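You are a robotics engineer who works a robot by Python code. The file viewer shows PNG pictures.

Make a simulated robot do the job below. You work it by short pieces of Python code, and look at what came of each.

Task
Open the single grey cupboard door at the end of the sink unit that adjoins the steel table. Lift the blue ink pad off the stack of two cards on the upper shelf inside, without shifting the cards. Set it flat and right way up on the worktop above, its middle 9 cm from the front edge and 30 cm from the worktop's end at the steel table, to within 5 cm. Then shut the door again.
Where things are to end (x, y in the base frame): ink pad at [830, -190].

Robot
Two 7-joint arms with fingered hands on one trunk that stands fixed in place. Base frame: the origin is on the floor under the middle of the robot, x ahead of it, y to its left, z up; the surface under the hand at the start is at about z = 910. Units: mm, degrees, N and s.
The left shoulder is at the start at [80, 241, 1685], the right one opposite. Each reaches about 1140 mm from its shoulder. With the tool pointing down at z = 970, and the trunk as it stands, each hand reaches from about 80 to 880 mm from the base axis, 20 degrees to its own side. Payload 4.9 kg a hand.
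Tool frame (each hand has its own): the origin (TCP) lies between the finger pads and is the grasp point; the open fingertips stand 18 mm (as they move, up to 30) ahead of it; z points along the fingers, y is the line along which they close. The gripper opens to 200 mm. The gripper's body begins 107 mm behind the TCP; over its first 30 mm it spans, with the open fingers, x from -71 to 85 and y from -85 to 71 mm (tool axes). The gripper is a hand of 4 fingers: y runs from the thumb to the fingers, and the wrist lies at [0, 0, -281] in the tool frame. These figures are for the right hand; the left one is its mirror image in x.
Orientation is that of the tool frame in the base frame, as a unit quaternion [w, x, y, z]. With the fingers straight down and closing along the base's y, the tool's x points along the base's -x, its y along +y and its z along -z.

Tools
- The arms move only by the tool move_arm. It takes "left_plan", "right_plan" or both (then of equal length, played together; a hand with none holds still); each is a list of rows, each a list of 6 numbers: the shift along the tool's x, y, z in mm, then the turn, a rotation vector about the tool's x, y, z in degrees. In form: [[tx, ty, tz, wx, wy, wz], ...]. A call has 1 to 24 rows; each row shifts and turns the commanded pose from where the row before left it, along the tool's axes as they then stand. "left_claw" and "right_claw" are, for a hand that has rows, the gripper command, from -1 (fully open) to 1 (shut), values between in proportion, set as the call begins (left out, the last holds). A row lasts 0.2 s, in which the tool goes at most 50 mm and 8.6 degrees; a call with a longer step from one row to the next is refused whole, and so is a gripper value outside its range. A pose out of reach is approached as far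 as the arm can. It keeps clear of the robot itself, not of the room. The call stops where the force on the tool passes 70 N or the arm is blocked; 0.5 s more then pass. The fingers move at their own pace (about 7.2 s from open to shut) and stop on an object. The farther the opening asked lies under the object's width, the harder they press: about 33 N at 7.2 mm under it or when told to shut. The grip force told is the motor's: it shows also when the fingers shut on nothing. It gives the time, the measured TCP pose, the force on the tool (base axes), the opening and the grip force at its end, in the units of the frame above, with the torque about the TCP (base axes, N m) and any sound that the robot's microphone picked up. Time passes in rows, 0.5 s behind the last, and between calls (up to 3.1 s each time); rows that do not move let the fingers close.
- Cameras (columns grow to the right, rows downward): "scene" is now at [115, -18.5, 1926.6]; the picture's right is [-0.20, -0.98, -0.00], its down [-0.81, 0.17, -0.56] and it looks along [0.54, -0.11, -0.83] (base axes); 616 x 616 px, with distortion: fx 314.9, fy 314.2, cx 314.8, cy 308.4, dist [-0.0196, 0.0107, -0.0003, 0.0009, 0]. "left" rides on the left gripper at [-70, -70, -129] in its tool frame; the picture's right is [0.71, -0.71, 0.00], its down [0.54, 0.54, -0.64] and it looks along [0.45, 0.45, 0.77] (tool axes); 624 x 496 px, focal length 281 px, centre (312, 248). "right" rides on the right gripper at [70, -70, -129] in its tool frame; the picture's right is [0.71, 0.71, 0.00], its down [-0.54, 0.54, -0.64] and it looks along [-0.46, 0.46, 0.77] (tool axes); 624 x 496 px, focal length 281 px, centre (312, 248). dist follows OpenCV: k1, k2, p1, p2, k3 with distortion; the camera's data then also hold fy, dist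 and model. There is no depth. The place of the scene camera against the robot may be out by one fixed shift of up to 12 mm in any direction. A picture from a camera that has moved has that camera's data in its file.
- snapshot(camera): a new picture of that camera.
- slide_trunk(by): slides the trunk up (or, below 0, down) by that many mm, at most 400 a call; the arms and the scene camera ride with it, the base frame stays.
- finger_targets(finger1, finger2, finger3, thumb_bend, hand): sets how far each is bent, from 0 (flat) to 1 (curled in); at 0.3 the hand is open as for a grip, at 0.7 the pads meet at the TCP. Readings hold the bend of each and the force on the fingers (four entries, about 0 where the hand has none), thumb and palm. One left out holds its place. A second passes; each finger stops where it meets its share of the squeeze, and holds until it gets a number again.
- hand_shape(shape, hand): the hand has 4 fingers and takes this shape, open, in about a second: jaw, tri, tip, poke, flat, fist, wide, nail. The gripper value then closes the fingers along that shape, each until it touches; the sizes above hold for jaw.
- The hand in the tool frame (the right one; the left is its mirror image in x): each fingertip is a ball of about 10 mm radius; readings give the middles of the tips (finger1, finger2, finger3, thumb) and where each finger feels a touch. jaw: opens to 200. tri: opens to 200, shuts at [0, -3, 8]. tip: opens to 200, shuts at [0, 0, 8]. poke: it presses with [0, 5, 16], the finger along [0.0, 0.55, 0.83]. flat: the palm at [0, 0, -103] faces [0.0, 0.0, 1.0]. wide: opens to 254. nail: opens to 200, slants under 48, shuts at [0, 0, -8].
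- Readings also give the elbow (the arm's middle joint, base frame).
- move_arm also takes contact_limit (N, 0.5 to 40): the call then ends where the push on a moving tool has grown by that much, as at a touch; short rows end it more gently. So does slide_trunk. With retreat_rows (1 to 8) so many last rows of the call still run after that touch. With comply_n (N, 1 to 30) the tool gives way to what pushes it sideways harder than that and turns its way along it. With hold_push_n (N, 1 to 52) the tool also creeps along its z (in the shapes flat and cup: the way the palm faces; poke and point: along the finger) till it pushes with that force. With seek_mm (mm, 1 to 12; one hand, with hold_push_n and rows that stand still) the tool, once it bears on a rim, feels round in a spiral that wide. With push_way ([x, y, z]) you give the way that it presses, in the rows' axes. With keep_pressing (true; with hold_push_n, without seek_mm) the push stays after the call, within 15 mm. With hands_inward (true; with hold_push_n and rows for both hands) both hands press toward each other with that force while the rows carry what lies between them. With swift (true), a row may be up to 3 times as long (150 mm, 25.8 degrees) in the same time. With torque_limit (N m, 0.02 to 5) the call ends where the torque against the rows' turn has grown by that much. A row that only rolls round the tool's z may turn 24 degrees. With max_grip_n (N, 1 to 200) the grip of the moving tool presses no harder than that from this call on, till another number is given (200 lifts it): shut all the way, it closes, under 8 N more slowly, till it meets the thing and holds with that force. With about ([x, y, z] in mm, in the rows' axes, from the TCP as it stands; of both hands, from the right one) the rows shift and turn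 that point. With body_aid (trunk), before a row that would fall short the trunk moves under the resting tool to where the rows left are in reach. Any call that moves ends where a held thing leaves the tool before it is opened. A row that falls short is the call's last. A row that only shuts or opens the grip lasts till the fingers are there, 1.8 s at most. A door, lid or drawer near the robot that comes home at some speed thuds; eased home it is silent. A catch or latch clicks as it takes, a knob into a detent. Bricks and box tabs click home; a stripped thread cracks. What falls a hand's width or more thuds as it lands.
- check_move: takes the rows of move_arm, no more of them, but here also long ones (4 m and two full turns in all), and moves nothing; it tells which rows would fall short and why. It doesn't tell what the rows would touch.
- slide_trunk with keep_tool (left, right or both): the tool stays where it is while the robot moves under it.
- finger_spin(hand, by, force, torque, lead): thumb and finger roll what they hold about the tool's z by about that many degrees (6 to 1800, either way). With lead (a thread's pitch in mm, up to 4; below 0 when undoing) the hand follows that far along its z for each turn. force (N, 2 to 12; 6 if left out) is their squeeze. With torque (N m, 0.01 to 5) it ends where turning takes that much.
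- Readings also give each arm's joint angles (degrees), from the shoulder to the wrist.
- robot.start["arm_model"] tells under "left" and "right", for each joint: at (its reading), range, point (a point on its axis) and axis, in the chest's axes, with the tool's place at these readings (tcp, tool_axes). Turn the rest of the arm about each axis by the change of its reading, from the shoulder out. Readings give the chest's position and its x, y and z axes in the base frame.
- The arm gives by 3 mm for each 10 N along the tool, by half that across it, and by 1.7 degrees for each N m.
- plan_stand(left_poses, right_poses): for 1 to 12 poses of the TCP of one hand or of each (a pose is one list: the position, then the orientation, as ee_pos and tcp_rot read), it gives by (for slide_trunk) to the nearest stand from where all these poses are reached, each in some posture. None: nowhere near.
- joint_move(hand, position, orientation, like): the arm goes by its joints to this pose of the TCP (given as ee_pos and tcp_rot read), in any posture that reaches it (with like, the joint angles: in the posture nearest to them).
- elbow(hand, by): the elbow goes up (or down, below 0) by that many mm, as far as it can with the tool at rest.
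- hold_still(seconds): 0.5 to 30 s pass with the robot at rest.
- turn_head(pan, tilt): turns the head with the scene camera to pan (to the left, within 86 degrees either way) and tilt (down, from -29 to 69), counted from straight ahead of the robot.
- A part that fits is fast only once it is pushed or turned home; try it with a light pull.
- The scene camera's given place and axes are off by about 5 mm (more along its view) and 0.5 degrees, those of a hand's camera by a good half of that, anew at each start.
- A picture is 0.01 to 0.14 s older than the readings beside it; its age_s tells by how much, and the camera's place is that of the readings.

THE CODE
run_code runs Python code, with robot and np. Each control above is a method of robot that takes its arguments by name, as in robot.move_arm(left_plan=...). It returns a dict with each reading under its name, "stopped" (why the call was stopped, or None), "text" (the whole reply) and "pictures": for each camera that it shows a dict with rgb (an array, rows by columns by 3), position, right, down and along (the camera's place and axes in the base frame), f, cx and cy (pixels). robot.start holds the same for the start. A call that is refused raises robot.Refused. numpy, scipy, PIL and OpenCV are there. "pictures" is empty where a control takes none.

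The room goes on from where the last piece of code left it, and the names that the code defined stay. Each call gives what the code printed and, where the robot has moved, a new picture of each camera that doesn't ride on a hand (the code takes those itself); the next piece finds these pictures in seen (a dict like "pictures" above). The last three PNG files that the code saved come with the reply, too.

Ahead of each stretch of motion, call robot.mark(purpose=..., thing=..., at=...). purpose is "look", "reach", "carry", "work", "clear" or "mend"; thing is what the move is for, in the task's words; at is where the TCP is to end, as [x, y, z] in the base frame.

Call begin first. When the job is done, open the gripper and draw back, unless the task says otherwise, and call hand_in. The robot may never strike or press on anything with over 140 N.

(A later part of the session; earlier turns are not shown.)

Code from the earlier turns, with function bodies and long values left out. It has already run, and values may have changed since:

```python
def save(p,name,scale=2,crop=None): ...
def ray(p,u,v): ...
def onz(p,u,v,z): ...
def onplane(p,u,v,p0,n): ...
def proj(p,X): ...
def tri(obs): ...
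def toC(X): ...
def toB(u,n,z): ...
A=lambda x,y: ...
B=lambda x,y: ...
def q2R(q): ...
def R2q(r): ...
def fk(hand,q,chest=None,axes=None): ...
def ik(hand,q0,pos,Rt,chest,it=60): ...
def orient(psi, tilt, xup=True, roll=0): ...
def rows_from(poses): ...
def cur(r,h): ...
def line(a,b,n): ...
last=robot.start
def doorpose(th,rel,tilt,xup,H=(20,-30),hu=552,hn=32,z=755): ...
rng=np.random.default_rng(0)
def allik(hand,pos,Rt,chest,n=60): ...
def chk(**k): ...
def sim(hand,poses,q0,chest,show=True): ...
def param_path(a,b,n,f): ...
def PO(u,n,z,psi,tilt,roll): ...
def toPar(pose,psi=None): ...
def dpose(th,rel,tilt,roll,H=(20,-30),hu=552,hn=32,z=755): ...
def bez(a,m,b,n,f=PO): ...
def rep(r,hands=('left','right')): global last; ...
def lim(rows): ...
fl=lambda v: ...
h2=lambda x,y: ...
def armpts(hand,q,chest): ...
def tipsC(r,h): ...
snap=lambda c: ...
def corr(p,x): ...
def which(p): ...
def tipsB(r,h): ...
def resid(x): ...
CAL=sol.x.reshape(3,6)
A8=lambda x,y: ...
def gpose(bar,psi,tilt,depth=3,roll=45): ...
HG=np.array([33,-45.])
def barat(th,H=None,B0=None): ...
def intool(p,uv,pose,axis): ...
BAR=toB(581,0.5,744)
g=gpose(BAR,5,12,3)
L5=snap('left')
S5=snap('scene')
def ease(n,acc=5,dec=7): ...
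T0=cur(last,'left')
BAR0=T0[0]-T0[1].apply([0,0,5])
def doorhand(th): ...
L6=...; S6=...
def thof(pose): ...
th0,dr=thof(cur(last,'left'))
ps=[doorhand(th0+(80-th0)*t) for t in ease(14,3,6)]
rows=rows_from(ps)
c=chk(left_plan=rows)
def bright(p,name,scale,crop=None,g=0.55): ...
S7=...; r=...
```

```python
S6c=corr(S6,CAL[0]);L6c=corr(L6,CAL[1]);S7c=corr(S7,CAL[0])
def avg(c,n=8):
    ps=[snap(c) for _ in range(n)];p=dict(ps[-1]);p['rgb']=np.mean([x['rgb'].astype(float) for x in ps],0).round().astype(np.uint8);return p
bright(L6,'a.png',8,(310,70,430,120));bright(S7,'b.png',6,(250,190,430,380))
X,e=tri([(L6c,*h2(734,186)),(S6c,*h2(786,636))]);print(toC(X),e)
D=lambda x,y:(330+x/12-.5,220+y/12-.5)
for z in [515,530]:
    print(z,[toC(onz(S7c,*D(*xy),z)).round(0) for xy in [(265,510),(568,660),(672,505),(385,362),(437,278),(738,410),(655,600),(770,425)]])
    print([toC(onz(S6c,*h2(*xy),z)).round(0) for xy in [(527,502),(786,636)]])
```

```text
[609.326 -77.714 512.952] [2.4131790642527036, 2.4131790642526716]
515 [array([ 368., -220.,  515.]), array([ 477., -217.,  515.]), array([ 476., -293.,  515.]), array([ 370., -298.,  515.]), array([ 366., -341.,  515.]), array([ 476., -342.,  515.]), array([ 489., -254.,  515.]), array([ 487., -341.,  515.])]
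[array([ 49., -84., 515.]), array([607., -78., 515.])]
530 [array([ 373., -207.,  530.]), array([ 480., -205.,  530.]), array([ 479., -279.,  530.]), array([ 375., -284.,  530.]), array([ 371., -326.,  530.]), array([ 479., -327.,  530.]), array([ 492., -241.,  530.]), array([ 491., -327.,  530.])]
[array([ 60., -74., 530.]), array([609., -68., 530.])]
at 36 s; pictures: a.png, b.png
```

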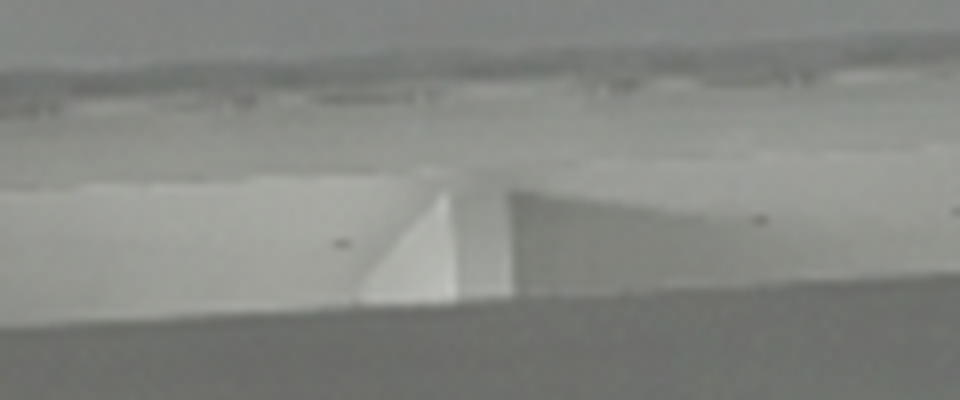

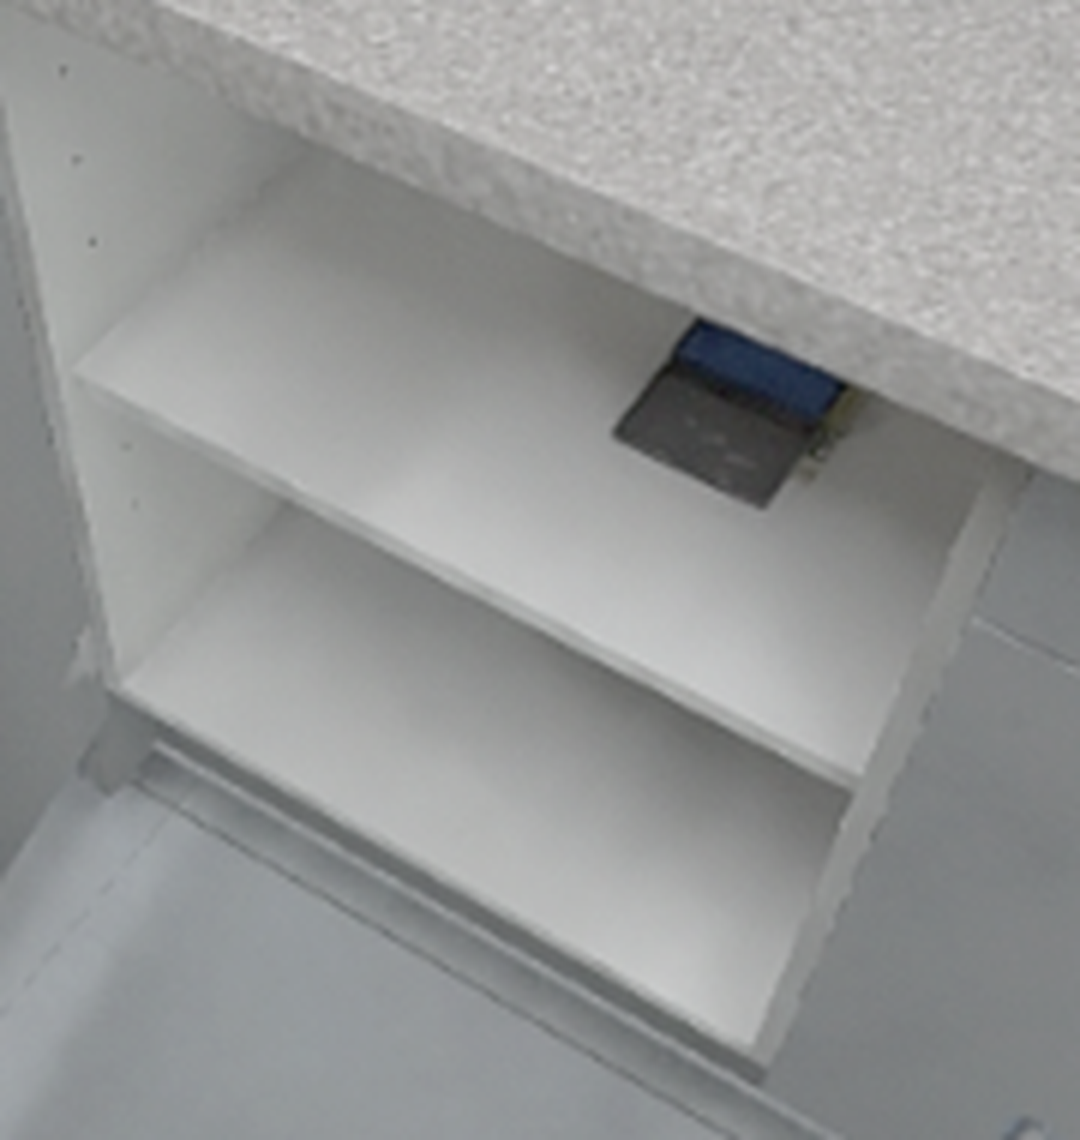

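```python
CH=np.array(last['chest position'])
BOX={'worktop':([0,-640,866],[1500,3,910]),'top':([30,-600,846],[630,-57,866]),'right':([610,-600,0],[1500,-39,866]),'left':([10,-600,0],[50,-40,866]),'shelf':([48,-600,495],[610,-76,514])}
def sdbox(p,b):
    return np.linalg.norm(np.maximum(np.maximum(np.array(b[0])-p,p-np.array(b[1])),0),axis=-1)
def body(q,chest,r_tip=110):
    p,T,P,_=fk('right',q,chest);pts=[];rad=[];nm=[]
    for a,b,r0,r1,n in [(P[1],P[3],70,60,'upper'),(P[3],P[4],58,52,'fore1'),(P[4],P[5],52,42,'fore2'),(P[5],P[5],46,46,'wrist'),(p+T@[0,0,-150],p+T@[0,0,-140],72,72,'palm'),(p+T@[75,-75,-135],p+T@[75,-75,-135],28,28,'cam')]:
        for t in np.linspace(0,1,12):pts.append(a+(b-a)*t);rad.append(r0+(r1-r0)*t);nm.append(n)
    for d in [(1,0),(0,1),(-1,0),(0,-1)]:
        for r_,z,rr in [(r_tip,8,10),(100,-58,13)]:
            pts.append(p+T@[d[0]*r_,d[1]*r_,z]);rad.append(rr);nm.append('finger')
    return toC(np.array(pts)),np.array(rad),nm
def clear(q,chest,r_tip=110):
    pts,rad,nm=body(q,chest,r_tip);o={}
    for k,b in BOX.items():
        d=sdbox(pts,b)-rad;i=d.argmin();o[k]=(int(d[i]),nm[i])
    return o
TILT=33
a=toPar(cur(last,'right'));b=np.array([428,-50,645,0,TILT,135]);m=np.array([440,165,640,-15,36,135])
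ps=bez(a,m,b,18);ps[0]=cur(last,'right')
more=[PO(424,-150,635,0,TILT,135),PO(424,-250,625,0,TILT,135),PO(424,-336,615,0,TILT,135),PO(424,-336,583,0,TILT,135)]
print(lim(rows_from(ps)),chk(right_plan=rows_from(ps+more)))
qs=sim('right',ps+more,last['right_joint angles'],CH,False)
for i,q in enumerate(qs):
    if i%3==0 or i>18: print(q.round(0),toC(fk('right',q,CH)[2][3]).round(0),clear(q,CH))
```

```text
(np.float64(42.2), np.float64(2.9)) right hand would fall short: row 19, 20, 21, 22 (row 19: joint 1 at its end (1 is at the shoulder); short by 37.0 mm and 0.0 degrees; another posture of the arm reaches the last pose; with body_aid the robot looks for a place from which the rows are in reach)
[ 88. -42.  -3. 134.  42. -86. -37.] [680. 600. 824.] {'worktop': (178, 'finger'), 'top': (284, 'finger'), 'right': (69, 'finger'), 'left': (692, 'finger'), 'shelf': (272, 'finger')}
[ 91. -58. -16. 136.  34. -66. -38.] [596. 647. 917.] {'worktop': (174, 'finger'), 'top': (228, 'finger'), 'right': (78, 'finger'), 'left': (577, 'finger'), 'shelf': (228, 'finger')}
[ 86. -66. -28. 132.  24. -43. -29.] [592. 690. 968.] {'worktop': (165, 'finger'), 'top': (188, 'finger'), 'right': (74, 'finger'), 'left': (480, 'finger'), 'shelf': (200, 'finger')}
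[ 84. -66. -40. 124.   4. -26.  -9.] [593. 695. 973.] {'worktop': (152, 'finger'), 'top': (169, 'finger'), 'right': (61, 'finger'), 'left': (400, 'finger'), 'shelf': (192, 'finger')}
[ 90. -66. -49. 116. -19. -17.  12.] [561. 664. 977.] {'worktop': (134, 'finger'), 'top': (150, 'finger'), 'right': (66, 'finger'), 'left': (338, 'finger'), 'shelf': (164, 'finger')}
[ 99. -66. -55. 107. -49. -12.  40.] [524. 615. 980.] {'worktop': (120, 'finger'), 'top': (121, 'finger'), 'right': (84, 'finger'), 'left': (300, 'finger'), 'shelf': (124, 'finger')}
[107. -63. -61.  98. -80. -13.  71.] [504. 557. 966.] {'worktop': (85, 'palm'), 'top': (98, 'finger'), 'right': (94, 'finger'), 'left': (262, 'cam'), 'shelf': (77, 'finger')}
[107. -22. -99.  91. -59. -50.  90.] [691. 453. 774.] {'worktop': (102, 'palm'), 'top': (98, 'palm'), 'right': (84, 'finger'), 'left': (256, 'cam'), 'shelf': (13, 'finger')}
[107. -15. -99.  86. -53. -49.  90.] [735. 429. 756.] {'worktop': (142, 'wrist'), 'top': (152, 'palm'), 'right': (38, 'finger'), 'left': (295, 'cam'), 'shelf': (5, 'finger')}
[107. -10. -99.  83. -49. -48.  90.] [774. 409. 746.] {'worktop': (170, 'wrist'), 'top': (185, 'wrist'), 'right': (-8, 'finger'), 'left': (338, 'cam'), 'shelf': (10, 'finger')}
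[107.  -9. -99.  80. -49. -45.  93.] [780. 406. 745.] {'worktop': (193, 'wrist'), 'top': (205, 'wrist'), 'right': (-10, 'finger'), 'left': (345, 'cam'), 'shelf': (-10, 'finger')}
at 37 s; pictures: scene
```

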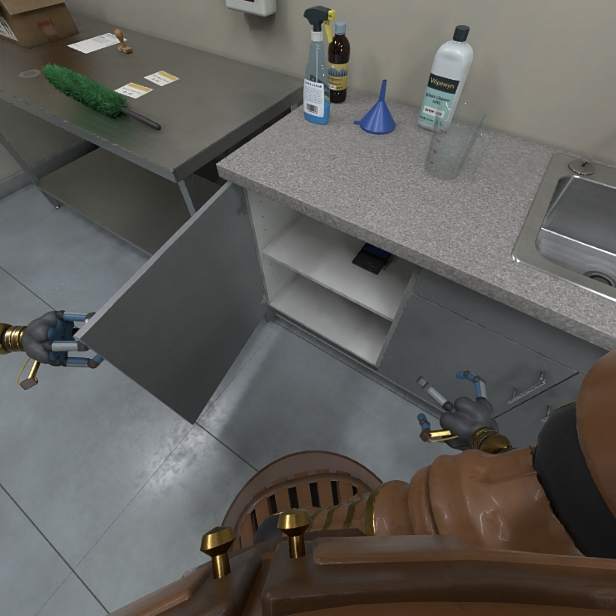

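```python
qR0=np.array(last['right_joint angles'])
res=[];ts=np.linspace(0,1,21)
for k in range(600):
    par=(rng.uniform(380,480),rng.uniform(-20,140),rng.uniform(600,680),rng.uniform(-35,5),rng.uniform(28,45),135)
    pre=PO(*par);j1=rng.uniform(0,90)
    q,e=ik('right',[j1,rng.uniform(0,25),-j1-20,100,-40,-50,60],pre[0],pre[1],CH,30)
    if e>2e-3 or q[1]<3:continue
    Q=[qR0+(q-qR0)*t for t in ts]
    pts=np.array([fk('right',x,CH)[0] for x in Q])
    d=pts[-1]-pts[0];d/=np.linalg.norm(d)
    dev=np.linalg.norm(np.cross(pts-pts[0],d),axis=1).max()
    cl=min(min(v[0] for v in clear(x,CH,75).values()) for x in Q[1::2])
    res.append((cl,dev,par,q,pts[:,2].min(),toC(pts[10]),fk('right',q,CH)[2][3]))
res.sort(key=lambda x:-x[0]);print(len(res))
for cl,dev,par,q,mz,mid,el in res[:25]: print(cl,dev.round(0),np.round(par),q.round(0),mz.round(0),mid.round(0),el.round(0))
```

```text
162
22 109.0 [381. 118. 635.   2.  39. 135.] [  13.   10.  -57.   99.  -44. -101.  125.] 521.0 [633.  82. 521.] [ 182. -226.  749.]
20 103.0 [384. 112. 620.   4.  45. 135.] [  11.   11.  -52.   98.  -38. -101.  125.] 519.0 [637.  82. 519.] [ 189. -225.  751.]
14 102.0 [393. 126. 673.  -3.  37. 135.] [ 27.   6. -69. 107. -47. -99. 117.] 554.0 [620.  72. 555.] [ 152. -231.  743.]
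13 126.0 [381. 102. 668.  -2.  32. 135.] [  2.   6. -42. 102. -53. -94. 118.] 513.0 [682.  73. 514.] [ 152. -211.  744.]
12 98.0 [415.  93. 648.   1.  37. 135.] [ 32.   5. -69. 105. -48. -95. 118.] 542.0 [633.  67. 542.] [ 141. -230.  741.]
10 119.0 [387.  83. 621.   2.  41. 135.] [  3.   7. -39.  98. -44. -94. 120.] 502.0 [679.  74. 502.] [ 167. -215.  746.]
8 135.0 [396.  62. 632.   4.  29. 135.] [  6.   7. -45.  93. -56. -92. 126.] 487.0 [690.  73. 487.] [ 167. -217.  746.]
7 141.0 [386.  78. 619.   1.  32. 135.] [ -7.   6. -31.  94. -55. -89. 124.] 478.0 [712.  76. 478.] [ 154. -206.  744.]
7 115.0 [392.  83. 665.   1.  33. 135.] [ 17.   8. -58. 101. -50. -97. 121.] 526.0 [652.  66. 526.] [ 170. -229.  746.]
7 132.0 [390.  55. 618.   4.  29. 135.] [ 11.   9. -50.  91. -54. -91. 128.] 485.0 [674.  69. 485.] [ 176. -224.  748.]
4 90.0 [388. 104. 625.  -9.  45. 135.] [ 33.   4. -68. 106. -39. -89. 110.] 551.0 [617.  59. 551.] [ 135. -228.  740.]
3 112.0 [395.  64. 612.   2.  43. 135.] [  9.   8. -42.  98. -41. -93. 119.] 506.0 [673.  66. 507.] [ 171. -223.  747.]
2 123.0 [385.  58. 630.  -2.  29. 135.] [ 22.   7. -61.  95. -54. -87. 124.] 504.0 [655.  58. 504.] [ 158. -231.  744.]
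0 126.0 [387.  58. 627.   2.  36. 135.] [  7.   8. -42.  96. -48. -92. 122.] 498.0 [682.  64. 498.] [ 173. -219.  747.]
0 110.0 [390.  57. 631.   2.  30. 135.] [ 27.  12. -70.  94. -49. -94. 128.] 517.0 [628.  55. 517.] [ 189. -250.  751.]
-2 94.0 [407.  78. 671.   0.  41. 135.] [  28.    9.  -65.  107.  -41. -100.  116.] 558.0 [633.  55. 560.] [ 173. -245.  747.]
-2 95.0 [436.  51. 669.   3.  42. 135.] [ 25.   5. -55. 109. -43. -96. 111.] 548.0 [668.  56. 549.] [ 149. -233.  742.]
-2 120.0 [385.  70. 637.  -6.  39. 135.] [  3.   4. -35. 102. -46. -87. 112.] 512.0 [692.  61. 512.] [ 143. -216.  742.]
-4 113.0 [408.  42. 602.  -1.  41. 135.] [ 14.   4. -43.  98. -44. -85. 115.] 502.0 [684.  59. 502.] [ 146. -224.  742.]
-6 119.0 [414.  54. 666.   0.  35. 135.] [  6.   3. -37. 105. -51. -90. 113.] 519.0 [705.  61. 519.] [ 140. -218.  741.]
-6 79.0 [428.  56. 636.   5.  45. 135.] [  35.   10.  -70.  104.  -36. -100.  120.] 556.0 [624.  51. 556.] [ 178. -260.  749.]
-7 109.0 [432.  55. 676.   4.  44. 135.] [ -3.   5. -26. 109. -42. -98. 110.] 531.0 [721.  63. 533.] [ 156. -215.  744.]
-9 100.0 [423.  45. 676.   1.  37. 135.] [ 30.   6. -62. 107. -46. -94. 113.] 550.0 [655.  46. 551.] [ 156. -239.  744.]
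-10 118.0 [391.  42. 616.   2.  42. 135.] [  8.   9. -39.  96. -41. -91. 118.] 503.0 [683.  57. 503.] [ 180. -224.  749.]
-10 96.0 [381.  78. 653. -10.  43. 135.] [ 30.   6. -64. 107. -38. -90. 107.] 558.0 [628.  44. 559.] [ 152. -237.  743.]
at 37 s; pictures: none, as the robot has not moved
```

```python
a=toPar(cur(last,'right'));b=np.array([455,65,640,-16,35,135]);m=np.array([530,165,635,-28,39,135])
ps=bez(a,m,b,14);ps[0]=cur(last,'right');rows=rows_from(ps)
c=chk(right_plan=rows);print(lim(rows),c)
qs=sim('right',ps,last['right_joint angles'],CH,False)
print(min(min(v[0] for v in clear(x,CH).values()) for x in qs),qs[-1].round(0))
if 'every' in c:
    robot.mark(purpose='reach',thing='blue ink pad',at=fl(toB(424,-336,583)))
    r=robot.move_arm(right_plan=rows,right_claw=-1);rep(r)
    R8=avg('right',4);bright(R8,'r.png',2,None,0.7)
```

```text
(np.float64(41.8), np.float64(1.9)) every row is in reach
69 [ 91. -66. -49. 115.  -8. -19.  -3.]
stopped None clock 40.9 chest [4.5, 3.3, 1185.1] {}
left par [ 82.3 502.1 742.   50.7  11.7  45.4] F [2.1, -2.8, -0.1] T [-0.03, -0.08, 0.0] w 12.5 g 32.9
   q [-101.8, -50.6, 94.0, 68.4, 127.5, -100.2, -58.8] elbowC [210. 898. 902.] elbowB [190.0, 573.7, 901.5]
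   tips [[-3.8, 0.6, 3.7], [7.9, 8.0, 4.9], [9.8, -5.2, 5.8], [0.5, -12.2, 3.9]] bend [0.73, 0.71, 0.71, 0.67] ff [0.0, 0.1, 0.0, 0.0, 0.0, 0.0]
right par [455.5  62.8 640.6 -15.8  35.1 134.8] F [-1.0, 0.1, 0.0] T [0.01, 0.01, -0.03] w 199.5 g 0.0
   q [87.3, -62.8, -50.7, 115.8, -17.2, -19.7, 10.8] elbowC [582. 665. 956.] elbowB [94.2, 146.3, 956.5]
   tips [[109.5, 0.6, 8.3], [-1.3, 109.6, 7.7], [-110.6, -0.2, 7.9], [0.2, -109.8, 7.9]] bend [0.3, 0.3, 0.3, 0.3] ff [0.0, 0.0, 0.0, 0.0, 0.0, 0.1]
at 41 s; pictures: scene, r.png
```

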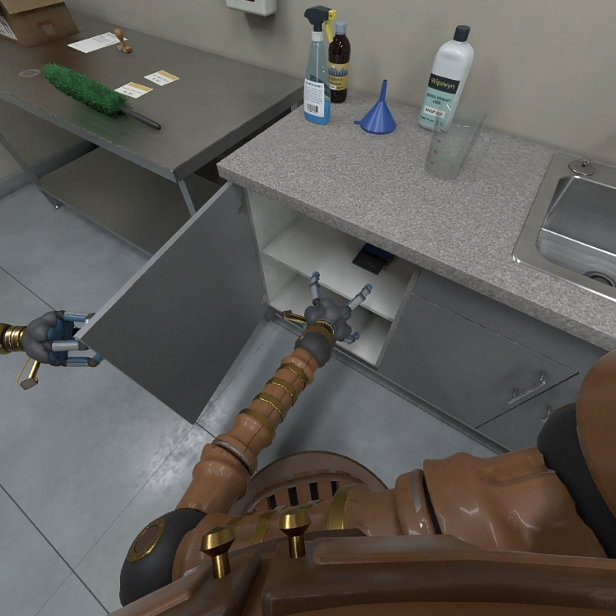

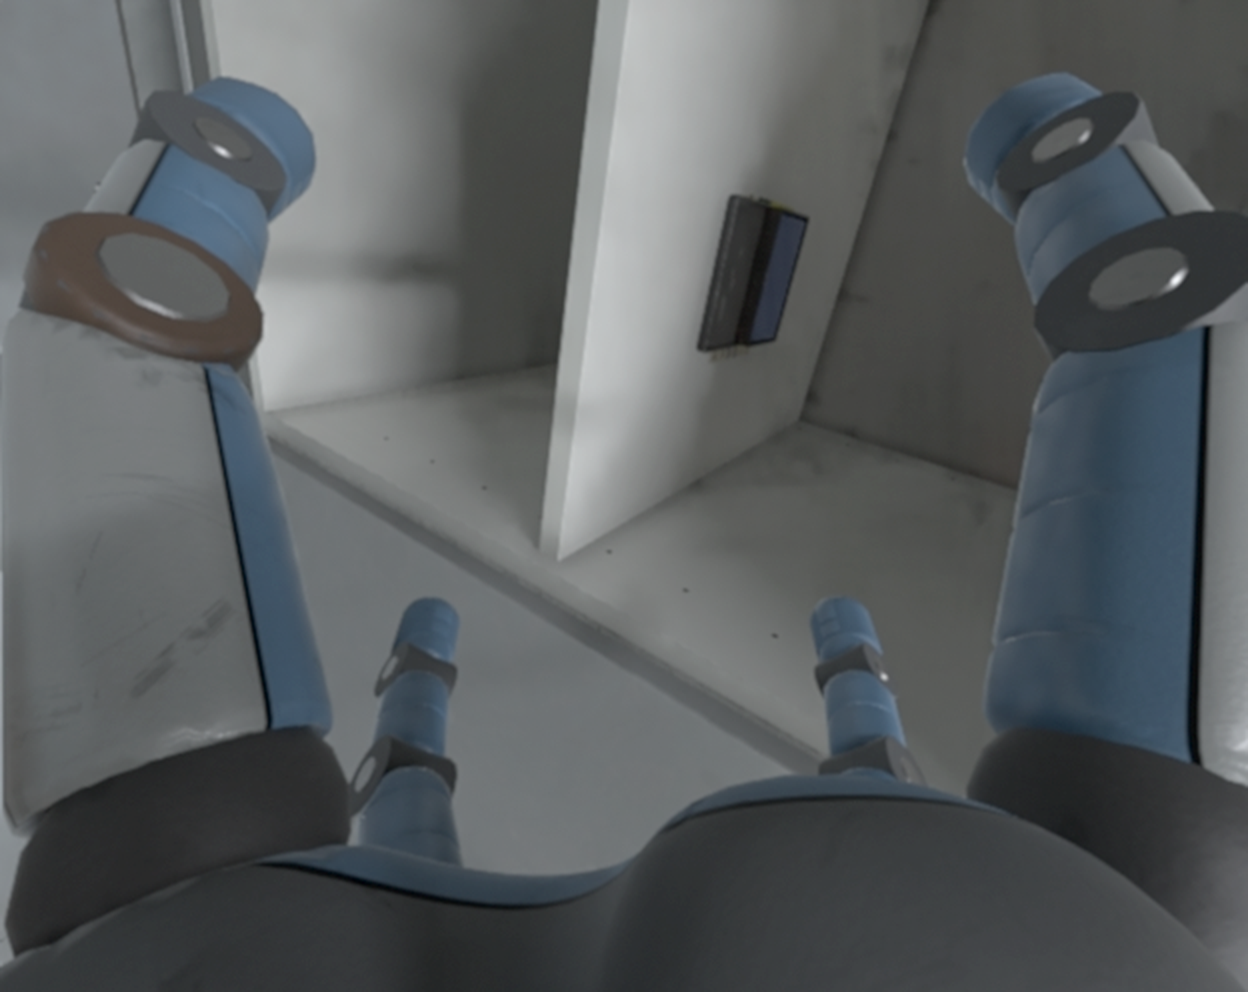

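```python
S8=avg('scene',4)
r=robot.elbow(hand='right',by=-230);rep(r)
a=toPar(cur(last,'right'))
ps=param_path(a,(424,-150,635,0,TILT,135),6,PO);ps[0]=cur(last,'right')
print(chk(right_plan=rows_from(ps+more[1:])))
qs=sim('right',ps+more[1:],last['right_joint angles'],CH,False)
for q in qs: print(q.round(0),toC(fk('right',q,CH)[2][3]).round(0),clear(q,CH))
bright(R8,'r.png',10,(325,85,425,195),0.55)
```

```text
stopped None clock 42.5 chest [3.6, 4.0, 1185.3] {}
left par [ 82.6 502.1 742.1  50.7  11.7  45.4] F [2.7, -2.8, -0.4] T [-0.04, -0.07, -0.03] w 12.5 g 33.3
   q [-101.9, -50.6, 94.0, 68.2, 127.5, -100.3, -58.9] elbowC [207. 894. 903.] elbowB [195.4, 573.6, 902.9]
   tips [[-2.9, 0.4, 4.0], [7.9, 8.0, 4.9], [9.8, -5.2, 5.8], [0.5, -12.2, 3.9]] bend [0.73, 0.71, 0.71, 0.67] ff [0.1, 0.0, 0.0, 0.1, 0.1, 0.0]
right par [455.5  62.8 640.8 -15.8  34.8 134.9] F [0.2, -0.6, -0.8] T [0.01, 0.0, 0.01] w 199.5 g 0.0
   q [71.3, -45.0, -56.9, 115.7, -46.2, -32.9, 57.1] elbowC [700. 651. 854.] elbowB [20.6, 52.5, 854.3]
   tips [[109.5, 0.6, 8.3], [-1.3, 109.6, 7.7], [-110.6, -0.2, 7.9], [0.2, -109.8, 7.9]] bend [0.3, 0.3, 0.3, 0.3] ff [0.0, 0.0, 0.1, 0.0, 0.1, 0.0]
right hand would fall short: row 6, 7, 8, 9 (row 6: joint 1 at its end (1 is at the shoulder); short by 30.0 mm and 2.0 degrees; another posture of the arm reaches the last pose; with body_aid the robot looks for a place from which the rows are in reach)
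[ 72. -44. -57. 115. -46. -33.  57.] [698. 655. 850.] {'worktop': (129, 'finger'), 'top': (143, 'finger'), 'right': (88, 'finger'), 'left': (315, 'finger'), 'shelf': (154, 'finger')}
[ 79. -43. -61. 112. -48. -33.  59.] [672. 629. 846.] {'worktop': (122, 'finger'), 'top': (124, 'finger'), 'right': (85, 'finger'), 'left': (304, 'finger'), 'shelf': (124, 'finger')}
[ 86. -43. -66. 108. -51. -33.  61.] [646. 601. 845.] {'worktop': (108, 'palm'), 'top': (111, 'finger'), 'right': (84, 'finger'), 'left': (299, 'finger'), 'shelf': (96, 'finger')}
[ 94. -43. -70. 104. -55. -32.  63.] [619. 571. 847.] {'worktop': (91, 'palm'), 'top': (104, 'finger'), 'right': (80, 'finger'), 'left': (295, 'finger'), 'shelf': (69, 'finger')}
[101. -44. -74.  99. -59. -31.  66.] [593. 540. 854.] {'worktop': (80, 'palm'), 'top': (89, 'palm'), 'right': (84, 'finger'), 'left': (272, 'cam'), 'shelf': (49, 'finger')}
[107. -39. -83.  94. -63. -35.  75.] [602. 499. 834.] {'worktop': (76, 'palm'), 'top': (72, 'palm'), 'right': (91, 'finger'), 'left': (253, 'cam'), 'shelf': (42, 'finger')}
[107. -38. -83.  90. -68. -36.  80.] [608. 497. 829.] {'worktop': (104, 'palm'), 'top': (101, 'palm'), 'right': (87, 'finger'), 'left': (252, 'cam'), 'shelf': (12, 'finger')}
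[107. -31. -83.  85. -63. -37.  78.] [647. 476. 799.] {'worktop': (149, 'wrist'), 'top': (159, 'palm'), 'right': (46, 'finger'), 'left': (285, 'cam'), 'shelf': (9, 'finger')}
[107. -25. -83.  81. -59. -38.  77.] [683. 457. 779.] {'worktop': (181, 'wrist'), 'top': (197, 'wrist'), 'right': (-1, 'finger'), 'left': (325, 'cam'), 'shelf': (-9, 'finger')}
[107. -23. -83.  78. -60. -37.  81.] [697. 450. 772.] {'worktop': (205, 'wrist'), 'top': (219, 'wrist'), 'right': (-10, 'finger'), 'left': (338, 'cam'), 'shelf': (-8, 'finger')}
at 42 s; pictures: scene, r.png
```

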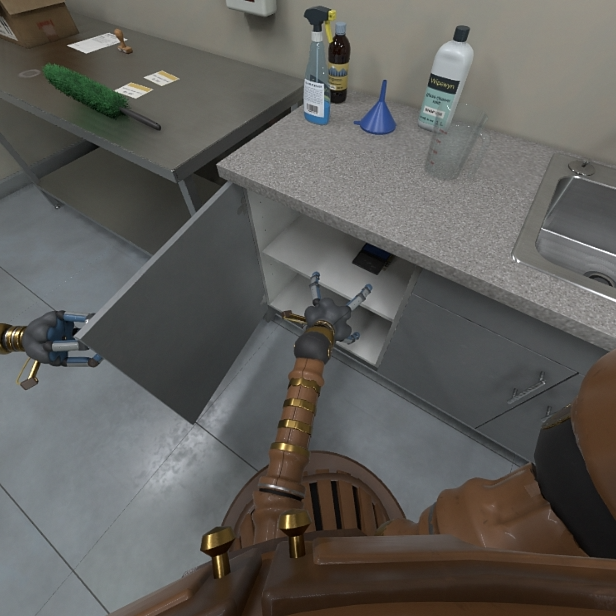

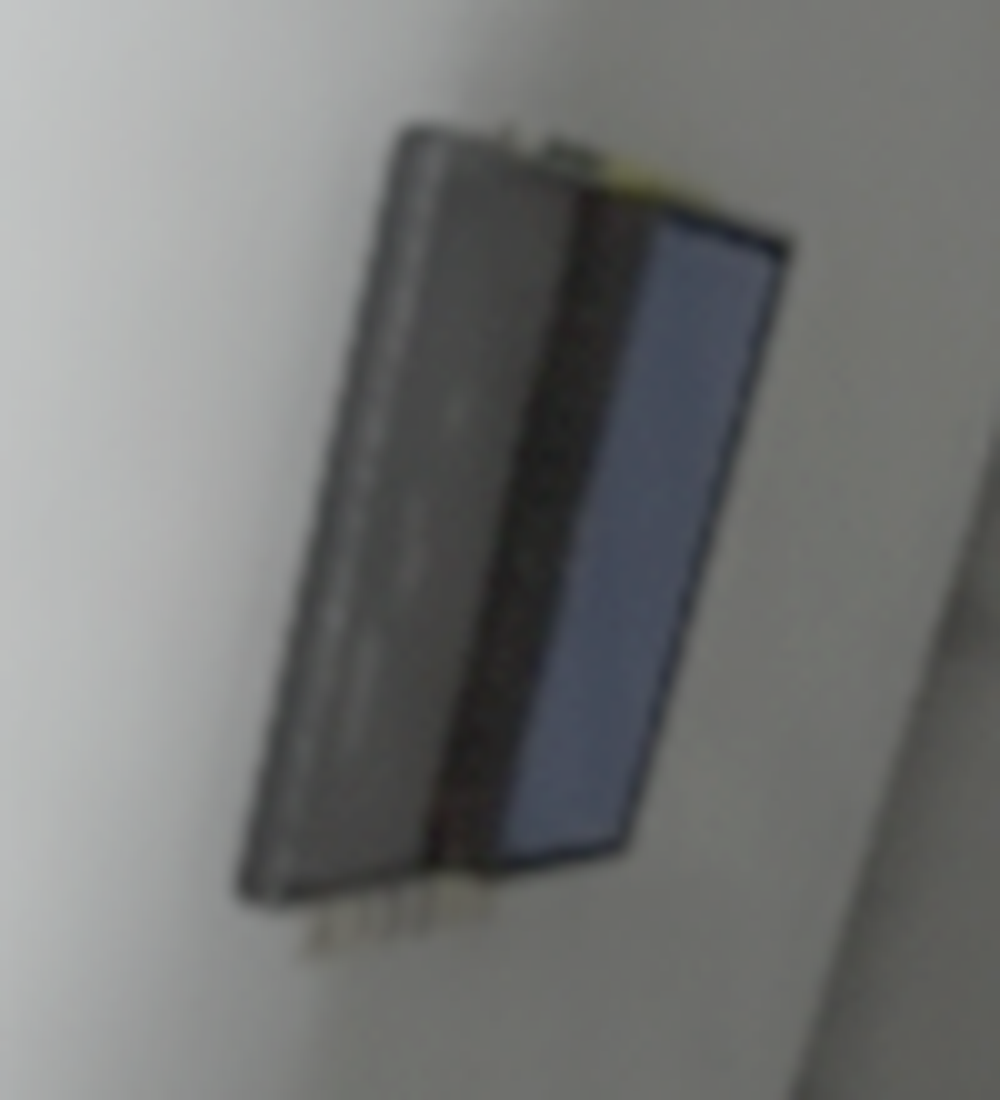

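```python
print([l for l in last['text'].split('\n') if not l.startswith('left_') and not l.startswith('right_')])
def swivel(hand,q,pose,chest,sgn,n=60,step=3):
    out=[];prev=None;q=np.array(q,float)
    for k in range(n):
        p,T,P,Ax=fk(hand,q,chest);J=np.vstack([np.cross(Ax,p-P).T/300,Ax.T])
        v=np.linalg.svd(J)[2][-1]
        if prev is None:
            if (fk(hand,q+v,chest)[2][3][2]-P[3][2])*sgn<0:v=-v
        elif v@prev<0:v=-v
        prev=v;q,e=ik(hand,q+v*step,pose[0],pose[1],chest);out.append(q)
    return out
for i in [0,1,2,3]:
    print(i,toPar(ps[i]).round(0))
    for q in swivel('right',qs[i],ps[i],CH,-1,64,3)[::8]: print('   ',q.round(0),fk('right',q,CH)[2][3].round(0))
```

```text
['clock: 42.5', 'right hand out of reach, approached as far as the arm can: row 1', 'trunk travel left (down, up): [-203.0, 637.0]', 'chest position: [3.6, 4.0, 1185.3]', 'chest axes: [[1.0, 0.0, -0.0027], [0.0, 1.0, -0.0024], [0.0027, 0.0024, 1.0]]', 'head pan, tilt: [-11.7, 56.1]']
0 [455.  63. 641. -16.  35. 135.]
    [ 71. -43. -58. 115. -47. -34.  59.] [ 16.  49. 844.]
    [ 60. -32. -58. 115. -50. -45.  73.] [ -3. -29. 795.]
    [ 45. -22. -53. 115. -50. -55.  84.] [  -2. -110.  762.]
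    [ 27. -16. -43. 115. -48. -62.  91.] [   9. -170.  746.]
    [  9. -12. -29. 115. -47. -66.  96.] [  20. -208.  741.]
    [ -9. -11. -14. 115. -46. -69.  99.] [  31. -234.  739.]
    [-27. -11.   1. 115. -45. -72. 102.] [  41. -257.  738.]
    [-46. -11.  17. 115. -43. -74. 104.] [  53. -279.  739.]
1 [450.  27. 640. -13.  34. 135.]
    [ 78. -42. -62. 112. -49. -35.  61.] [ 53.  49. 839.]
    [ 67. -30. -63. 112. -51. -45.  75.] [ 32. -30. 789.]
    [ 53. -19. -60. 112. -50. -56.  86.] [  31. -114.  756.]
    [ 36. -12. -49. 112. -48. -63.  92.] [  40. -171.  743.]
    [ 17.  -9. -35. 112. -47. -66.  96.] [  49. -203.  739.]
    [ -0.  -8. -19. 112. -46. -68.  98.] [  55. -223.  737.]
    [-18.  -7.  -3. 112. -45. -70. 100.] [  62. -239.  737.]
    [-36.  -8.  12. 112. -44. -72. 102.] [  68. -255.  737.]
2 [445.  -8. 639. -11.  34. 135.]
    [ 85. -41. -66. 108. -52. -34.  63.] [ 91.  48. 838.]
    [ 76. -29. -70. 108. -53. -46.  76.] [ 68. -31. 786.]
    [ 64. -16. -69. 108. -50. -57.  88.] [  65. -121.  752.]
    [ 47.  -8. -59. 108. -48. -64.  95.] [  74. -180.  740.]
    [ 29.  -6. -44. 108. -46. -67.  97.] [  80. -205.  738.]
    [ 11.  -4. -28. 108. -46. -68.  99.] [  84. -218.  737.]
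    [ -6.  -4. -12. 108. -45. -69. 100.] [  87. -227.  737.]
    [-24.  -4.   4. 108. -45. -70. 101.] [  89. -235.  737.]
3 [440. -44. 638.  -8.  34. 135.]
    [ 93. -41. -71. 104. -55. -34.  65.] [130.  46. 840.]
    [ 86. -28. -77. 104. -55. -46.  78.] [104. -31. 787.]
    [ 79. -14. -83. 104. -51. -58.  90.] [  99. -126.  751.]
    [ 69.  -2. -83. 104. -46. -68. 100.] [ 113. -213.  739.]
    [ 51.  -0. -67. 104. -45. -69. 101.] [ 115. -223.  738.]
    [ 34.  -0. -50. 104. -45. -69. 101.] [ 116. -224.  738.]
    [ 17.  -0. -33. 104. -45. -69. 101.] [ 116. -225.  738.]
    [  0.  -0. -16. 104. -45. -69. 101.] [ 116. -225.  738.]
at 42 s; pictures: none, as the robot has not moved
```

```python
a=toPar(cur(last,'right'))
ps=param_path(a,(443,-8,639,-10,34,135),4,PO);ps[0]=cur(last,'right')
r=robot.move_arm(right_plan=rows_from(ps));rep(r,['right'])
r=robot.elbow(hand='right',by=-120);rep(r,['right'])
a=toPar(cur(last,'right'))
ps=param_path(a,(424,-150,635,0,TILT,135),6,PO);ps[0]=cur(last,'right')
print(chk(right_plan=rows_from(ps+more[1:])))
qs=sim('right',ps+more[1:],last['right_joint angles'],CH,False)
for q in qs: print(q.round(0),toC(fk('right',q,CH)[2][3]).round(0),clear(q,CH))
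R9=avg('right',4);S9=avg('scene',4);bright(R9,'r.png',2,None,0.7)
```

```text
stopped None clock 43.8 chest [4.1, 4.4, 1185.2] {}
right par [443.7  -7.7 639.  -10.2  34.2 135. ] F [-0.6, -0.8, 0.1] T [0.0, -0.03, 0.01] w 199.5 g 0.0
   q [85.7, -44.0, -65.0, 108.3, -51.7, -31.9, 60.7] elbowC [644. 601. 853.] elbowB [96.0, 56.5, 852.9]
   tips [[109.5, 0.6, 8.3], [-1.3, 109.6, 7.7], [-110.6, -0.2, 7.9], [0.2, -109.8, 7.9]] bend [0.3, 0.3, 0.3, 0.3] ff [0.0, 0.0, 0.1, 0.1, 0.1, 0.1]
stopped None clock 47.7 chest [3.6, 2.6, 1184.5] {}
right par [443.9  -8.1 639.  -10.1  34.1 135. ] F [-1.2, -1.2, 1.2] T [-0.03, 0.0, -0.01] w 199.5 g 0.1
   q [19.7, -5.1, -36.8, 108.3, -46.8, -68.2, 99.1] elbowC [848. 420. 735.] elbowB [81.0, -215.5, 734.6]
   tips [[109.5, 0.6, 8.3], [-1.3, 109.6, 7.7], [-110.6, -0.2, 7.9], [0.2, -109.8, 7.9]] bend [0.3, 0.3, 0.3, 0.3] ff [0.0, 0.0, 0.0, 0.0, 0.1, 0.0]
every row is in reach
[ 20.  -5. -37. 107. -46. -68.  99.] [844. 420. 737.] {'worktop': (108, 'palm'), 'top': (111, 'finger'), 'right': (85, 'finger'), 'left': (298, 'finger'), 'shelf': (96, 'finger')}
[ 20.  -2. -37. 105. -46. -69. 101.] [834. 398. 738.] {'worktop': (96, 'palm'), 'top': (105, 'finger'), 'right': (82, 'finger'), 'left': (296, 'finger'), 'shelf': (78, 'finger')}
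[ 20.   2. -37. 102. -45. -70. 102.] [824. 376. 740.] {'worktop': (87, 'palm'), 'top': (103, 'palm'), 'right': (81, 'finger'), 'left': (286, 'cam'), 'shelf': (62, 'finger')}
[ 20.   5. -36.  99. -44. -71. 104.] [815. 354. 743.] {'worktop': (80, 'palm'), 'top': (89, 'palm'), 'right': (85, 'finger'), 'left': (271, 'cam'), 'shelf': (49, 'finger')}
[ 20.   8. -36.  95. -44. -71. 106.] [805. 333. 747.] {'worktop': (76, 'palm'), 'top': (77, 'palm'), 'right': (89, 'finger'), 'left': (258, 'cam'), 'shelf': (43, 'finger')}
[ 20.  11. -36.  92. -43. -72. 108.] [794. 311. 753.] {'worktop': (76, 'palm'), 'top': (67, 'palm'), 'right': (93, 'finger'), 'left': (248, 'cam'), 'shelf': (42, 'finger')}
[ 20.  14. -35.  88. -42. -72. 110.] [784. 290. 760.] {'worktop': (67, 'wrist'), 'top': (61, 'palm'), 'right': (98, 'finger'), 'left': (239, 'cam'), 'shelf': (41, 'finger')}
[ 21.  23. -33.  74. -38. -64. 111.] [761. 227. 789.] {'worktop': (42, 'wrist'), 'top': (34, 'wrist'), 'right': (78, 'fore2'), 'left': (239, 'cam'), 'shelf': (31, 'finger')}
[ 20.  33. -32.  58. -35. -56. 114.] [734. 168. 830.] {'worktop': (40, 'fore2'), 'top': (29, 'fore2'), 'right': (21, 'fore2'), 'left': (239, 'cam'), 'shelf': (21, 'finger')}
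[ 19.  34. -32.  52. -37. -53. 119.] [726. 166. 835.] {'worktop': (54, 'fore2'), 'top': (51, 'fore2'), 'right': (23, 'fore2'), 'left': (239, 'cam'), 'shelf': (-10, 'finger')}
at 48 s; pictures: scene, r.png
```

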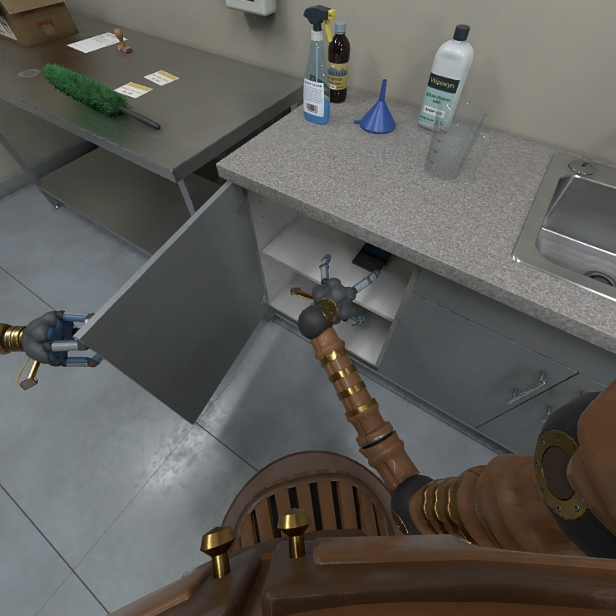

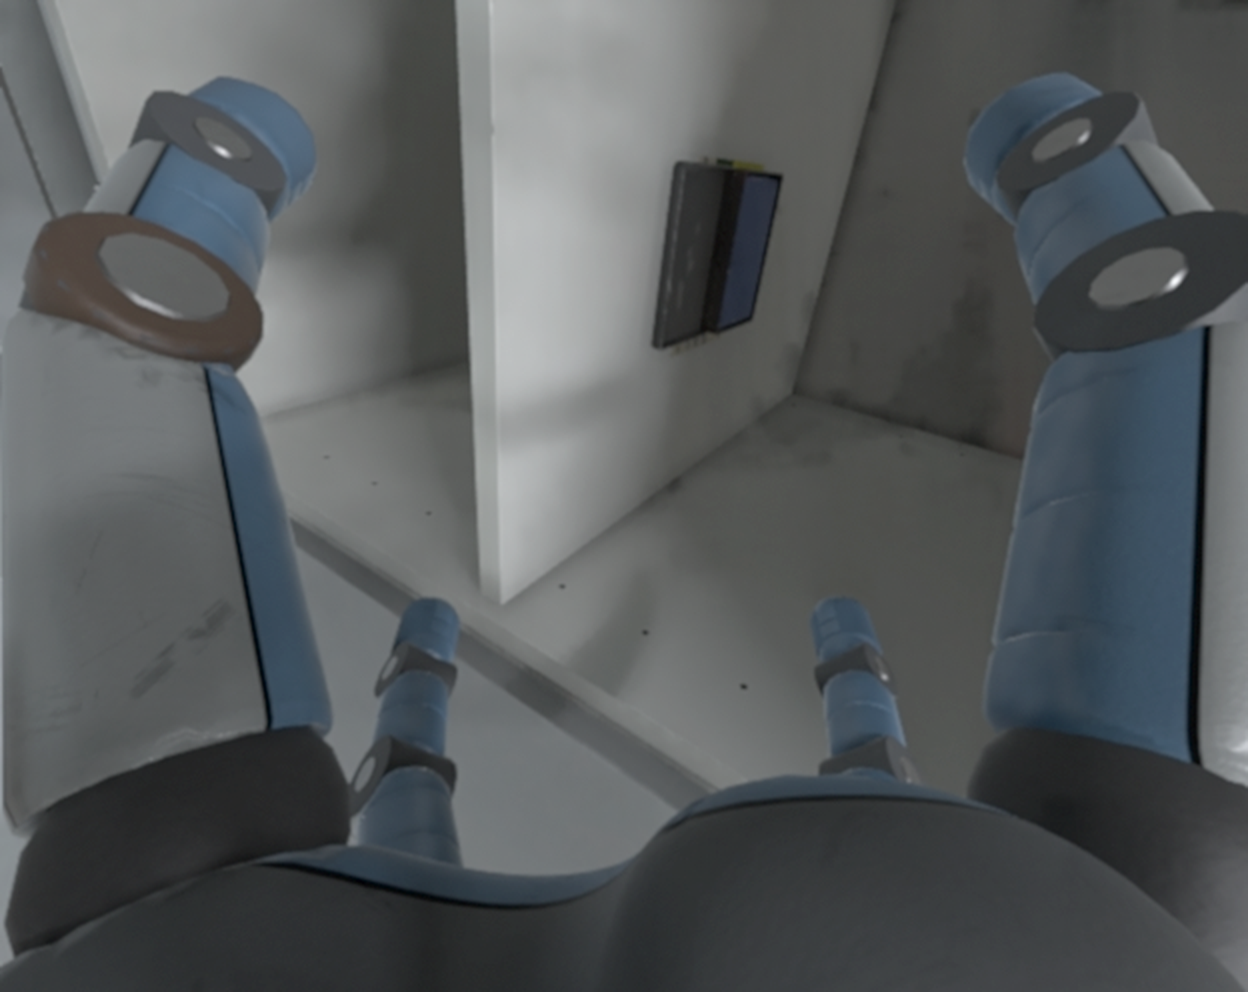

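```python
R8c=corr(R8,CAL[2]);R9c=corr(R9,CAL[2]);S8c=corr(S8,CAL[0])
E=lambda x,y:(325+x/10-.5,85+y/10-.5)
for k,o in {'lidL':[(S7c,*D(265,510)),(R8c,*E(410,128)),(R9c,*h2(678,162))],
 'lidR':[(S7c,*D(568,660)),(R8c,*E(250,905)),(R9c,*h2(656,348))],
 'trayFL':[(S7c,*D(387,352)),(R8c,*E(660,200)),(R9c,*h2(745,171))],
 'trayFR':[(S7c,*D(680,490)),(R8c,*E(490,880)),(R9c,*h2(717,332))],
 'shelfR':[(L6c,*h2(732,187)),(R8c,*h2(558,561)),(R9c,*h2(501,603))],
 'hole':[(R8c,*h2(686,590)),(R9c,*h2(646,632))],
 'hole0':[(R8c,*h2(609,551)),(R9c,*h2(563,586)),(L6c,310+342/8-.5,70+244/8-.5)]}.items():
    X,e=tri(o);print(k,toC(X).round(1),np.round(e,1))
print([toC(onz(R9c,*h2(*xy),530)).round(1) for xy in [(745,171),(717,332),(782,175),(752,319)]])
print([toC(onz(R9c,*h2(*xy),514)).round(1) for xy in [(705,157),(763,165),(672,356),(718,338),(492,10),(501,603),(795,392)]])
bright(R9,'r.png',10,(310,70,410,190),0.55);bright(S8,'s.png',16,(340,230,410,290),0.55)
```

```text
lidL [ 368.9 -214.3  522.5] [1.8 1.8 0.6]
lidR [ 476.5 -211.7  524.2] [2.6 2.2 0.5]
trayFL [ 370.8 -287.   533.1] [3.4 2.8 1.1]
trayFR [ 476.7 -284.7  534.1] [3.1 2.4 1. ]
shelfR [608.5 -70.8 517.6] [0.7 1.1 0.5]
hole [ 604.6 -103.3  602.1] [0.2 0.2]
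hole0 [ 608.1 -107.3  535.6] [0.7 0.8 1.2]
[array([ 369.9, -293. ,  530. ]), array([ 478.4, -294.6,  530. ]), array([ 370.3, -364.2,  530. ]), array([ 479.3, -364.7,  530. ])]
[array([ 364.5, -262.8,  514. ]), array([ 365.2, -362.1,  514. ]), array([ 493.5, -256.1,  514. ]), array([ 494.5, -336.1,  514. ]), array([327.2, -77.2, 514. ]), array([612.8, -73.7, 514. ]), array([ 621.9, -630. ,  514. ])]
at 48 s; pictures: r.png, s.png
```

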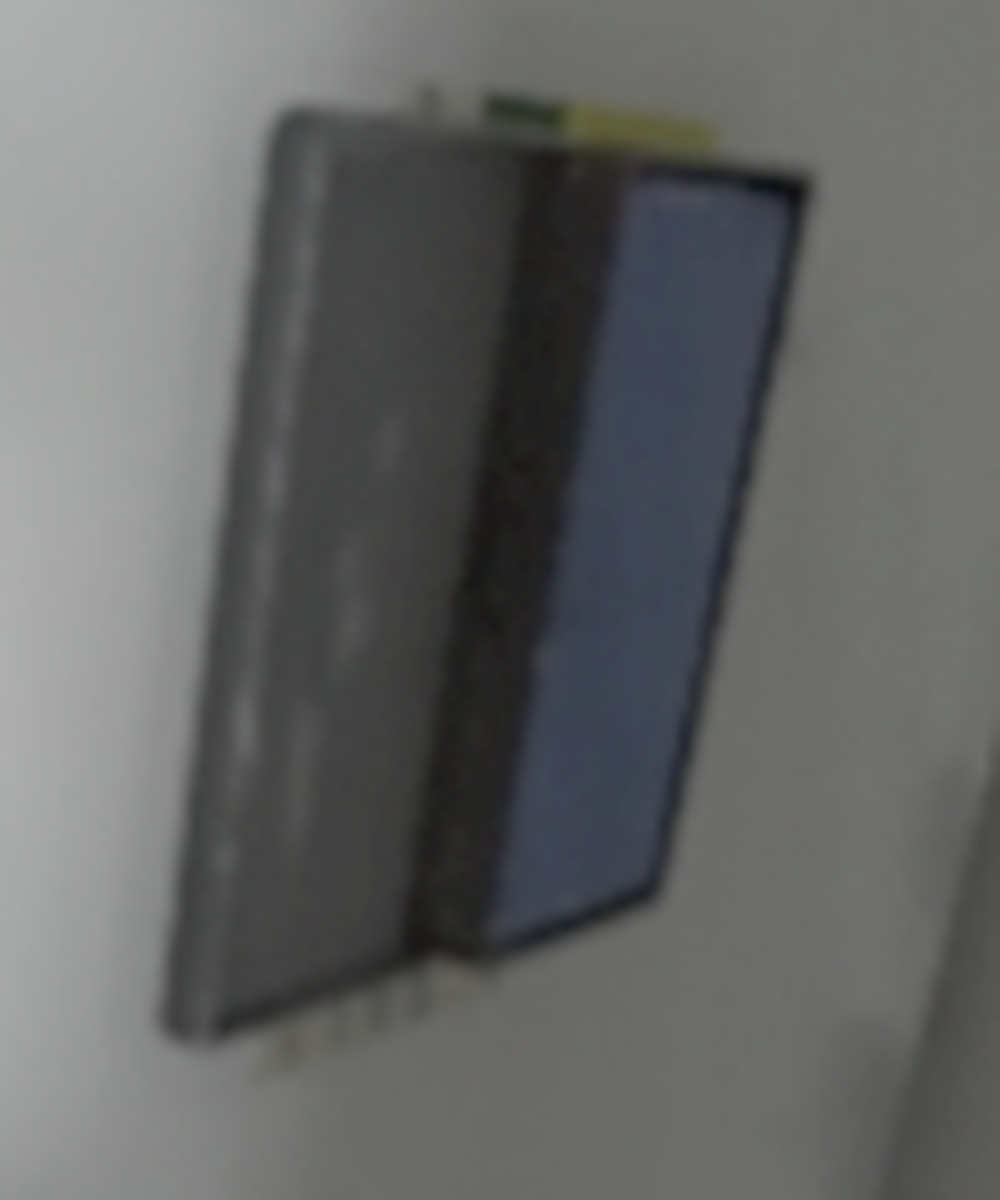

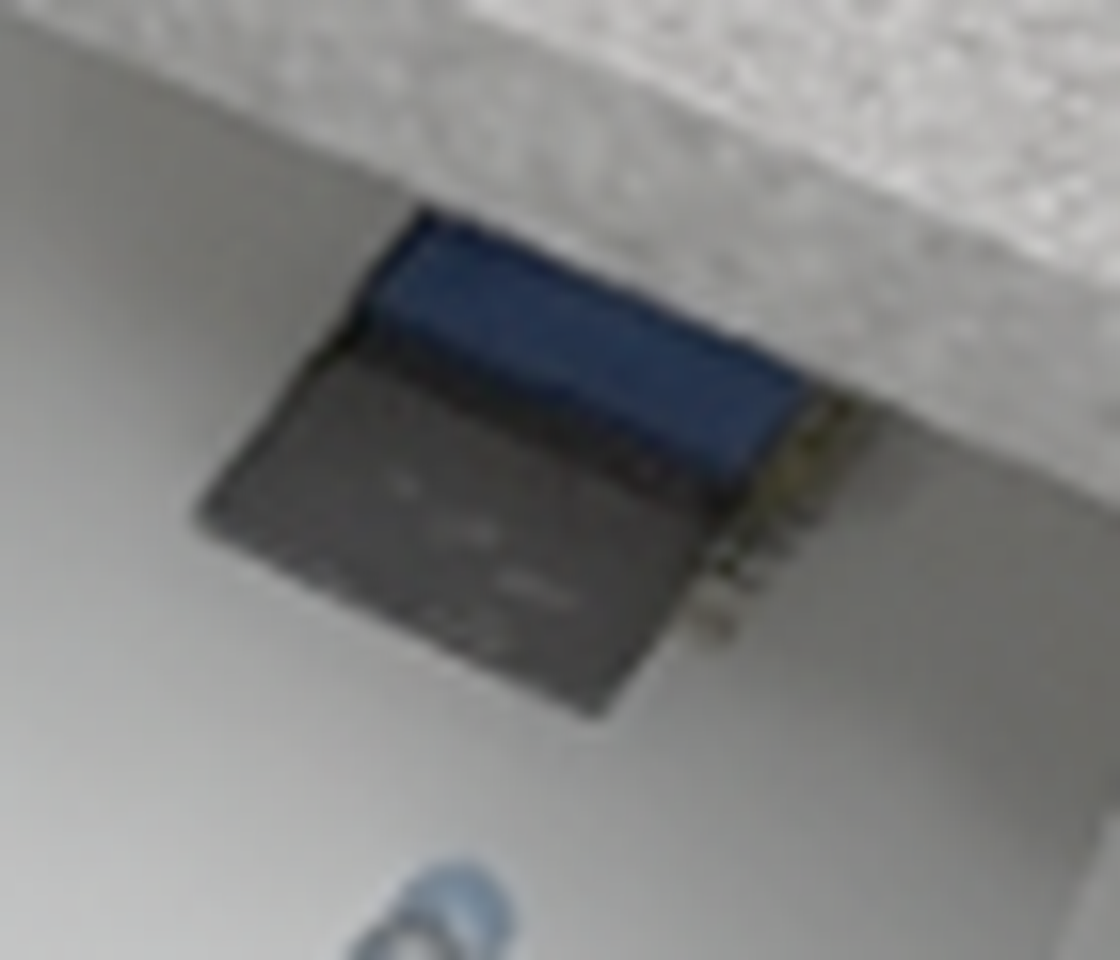

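```python
BOX['shelf']=([48,-600,498],[610,-70,518])
a=toPar(cur(last,'right'));b=np.array([424,-220,628,0,TILT,135]);m=np.array([426,-110,634,-1,TILT,135])
ps=bez(a,m,b,10);ps[0]=cur(last,'right');rows=rows_from(ps);print(lim(rows),chk(right_plan=rows))
r=robot.move_arm(right_plan=rows);rep(r)
print(clear(last['right_joint angles'],np.array(last['chest position'])),tipsC(last,'right'))
R10=avg('right',6);S10=avg('scene',4);st10=last;bright(R10,'r.png',2,None,0.7);bright(R10,'r2.png',6,(160,20,320,220),0.55)
```

```text
(np.float64(22.0), np.float64(1.7)) every row is in reach
stopped None clock 50.1 chest [3.9, 2.1, 1184.3] {}
left par [ 82.4 502.3 742.1  50.7  11.7  45.4] F [3.6, -2.4, 0.3] T [-0.01, -0.07, -0.04] w 12.4 g 32.7
   q [-101.7, -50.6, 94.0, 68.4, 127.5, -100.4, -58.9] elbowC [211. 894. 903.] elbowB [192.1, 571.1, 902.6]
   tips [[-2.9, 0.4, 4.0], [7.9, 8.0, 4.9], [9.8, -5.2, 5.8], [0.5, -12.2, 3.9]] bend [0.73, 0.71, 0.71, 0.67] ff [0.0, 0.1, 0.0, 0.0, 0.1, 0.1]
right par [ 422.9 -219.7  624.8   -0.2   33.3  135.2] F [-0.7, 0.4, -0.5] T [0.02, 0.02, 0.02] w 199.5 g 0.0
   q [19.5, 19.2, -32.1, 80.3, -39.5, -66.8, 110.0] elbowC [771. 249. 774.] elbowB [256.8, -280.6, 774.5]
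   tips [[109.5, 0.6, 8.3], [-1.3, 109.6, 7.7], [-110.6, -0.2, 7.9], [0.2, -109.8, 7.9]] bend [0.3, 0.3, 0.3, 0.3] ff [0.0, 0.0, 0.0, 0.1, 0.0, 0.0]
{'worktop': (38, 'wrist'), 'top': (53, 'wrist'), 'right': (99, 'finger'), 'left': (239, 'cam'), 'shelf': (32, 'finger')} [[ 346.08  -269.316  685.581]
 [ 501.5   -268.268  684.367]
 [ 500.83  -183.457  554.717]
 [ 344.986 -183.771  555.906]]
at 50 s; pictures: scene, r.png, r2.png
```

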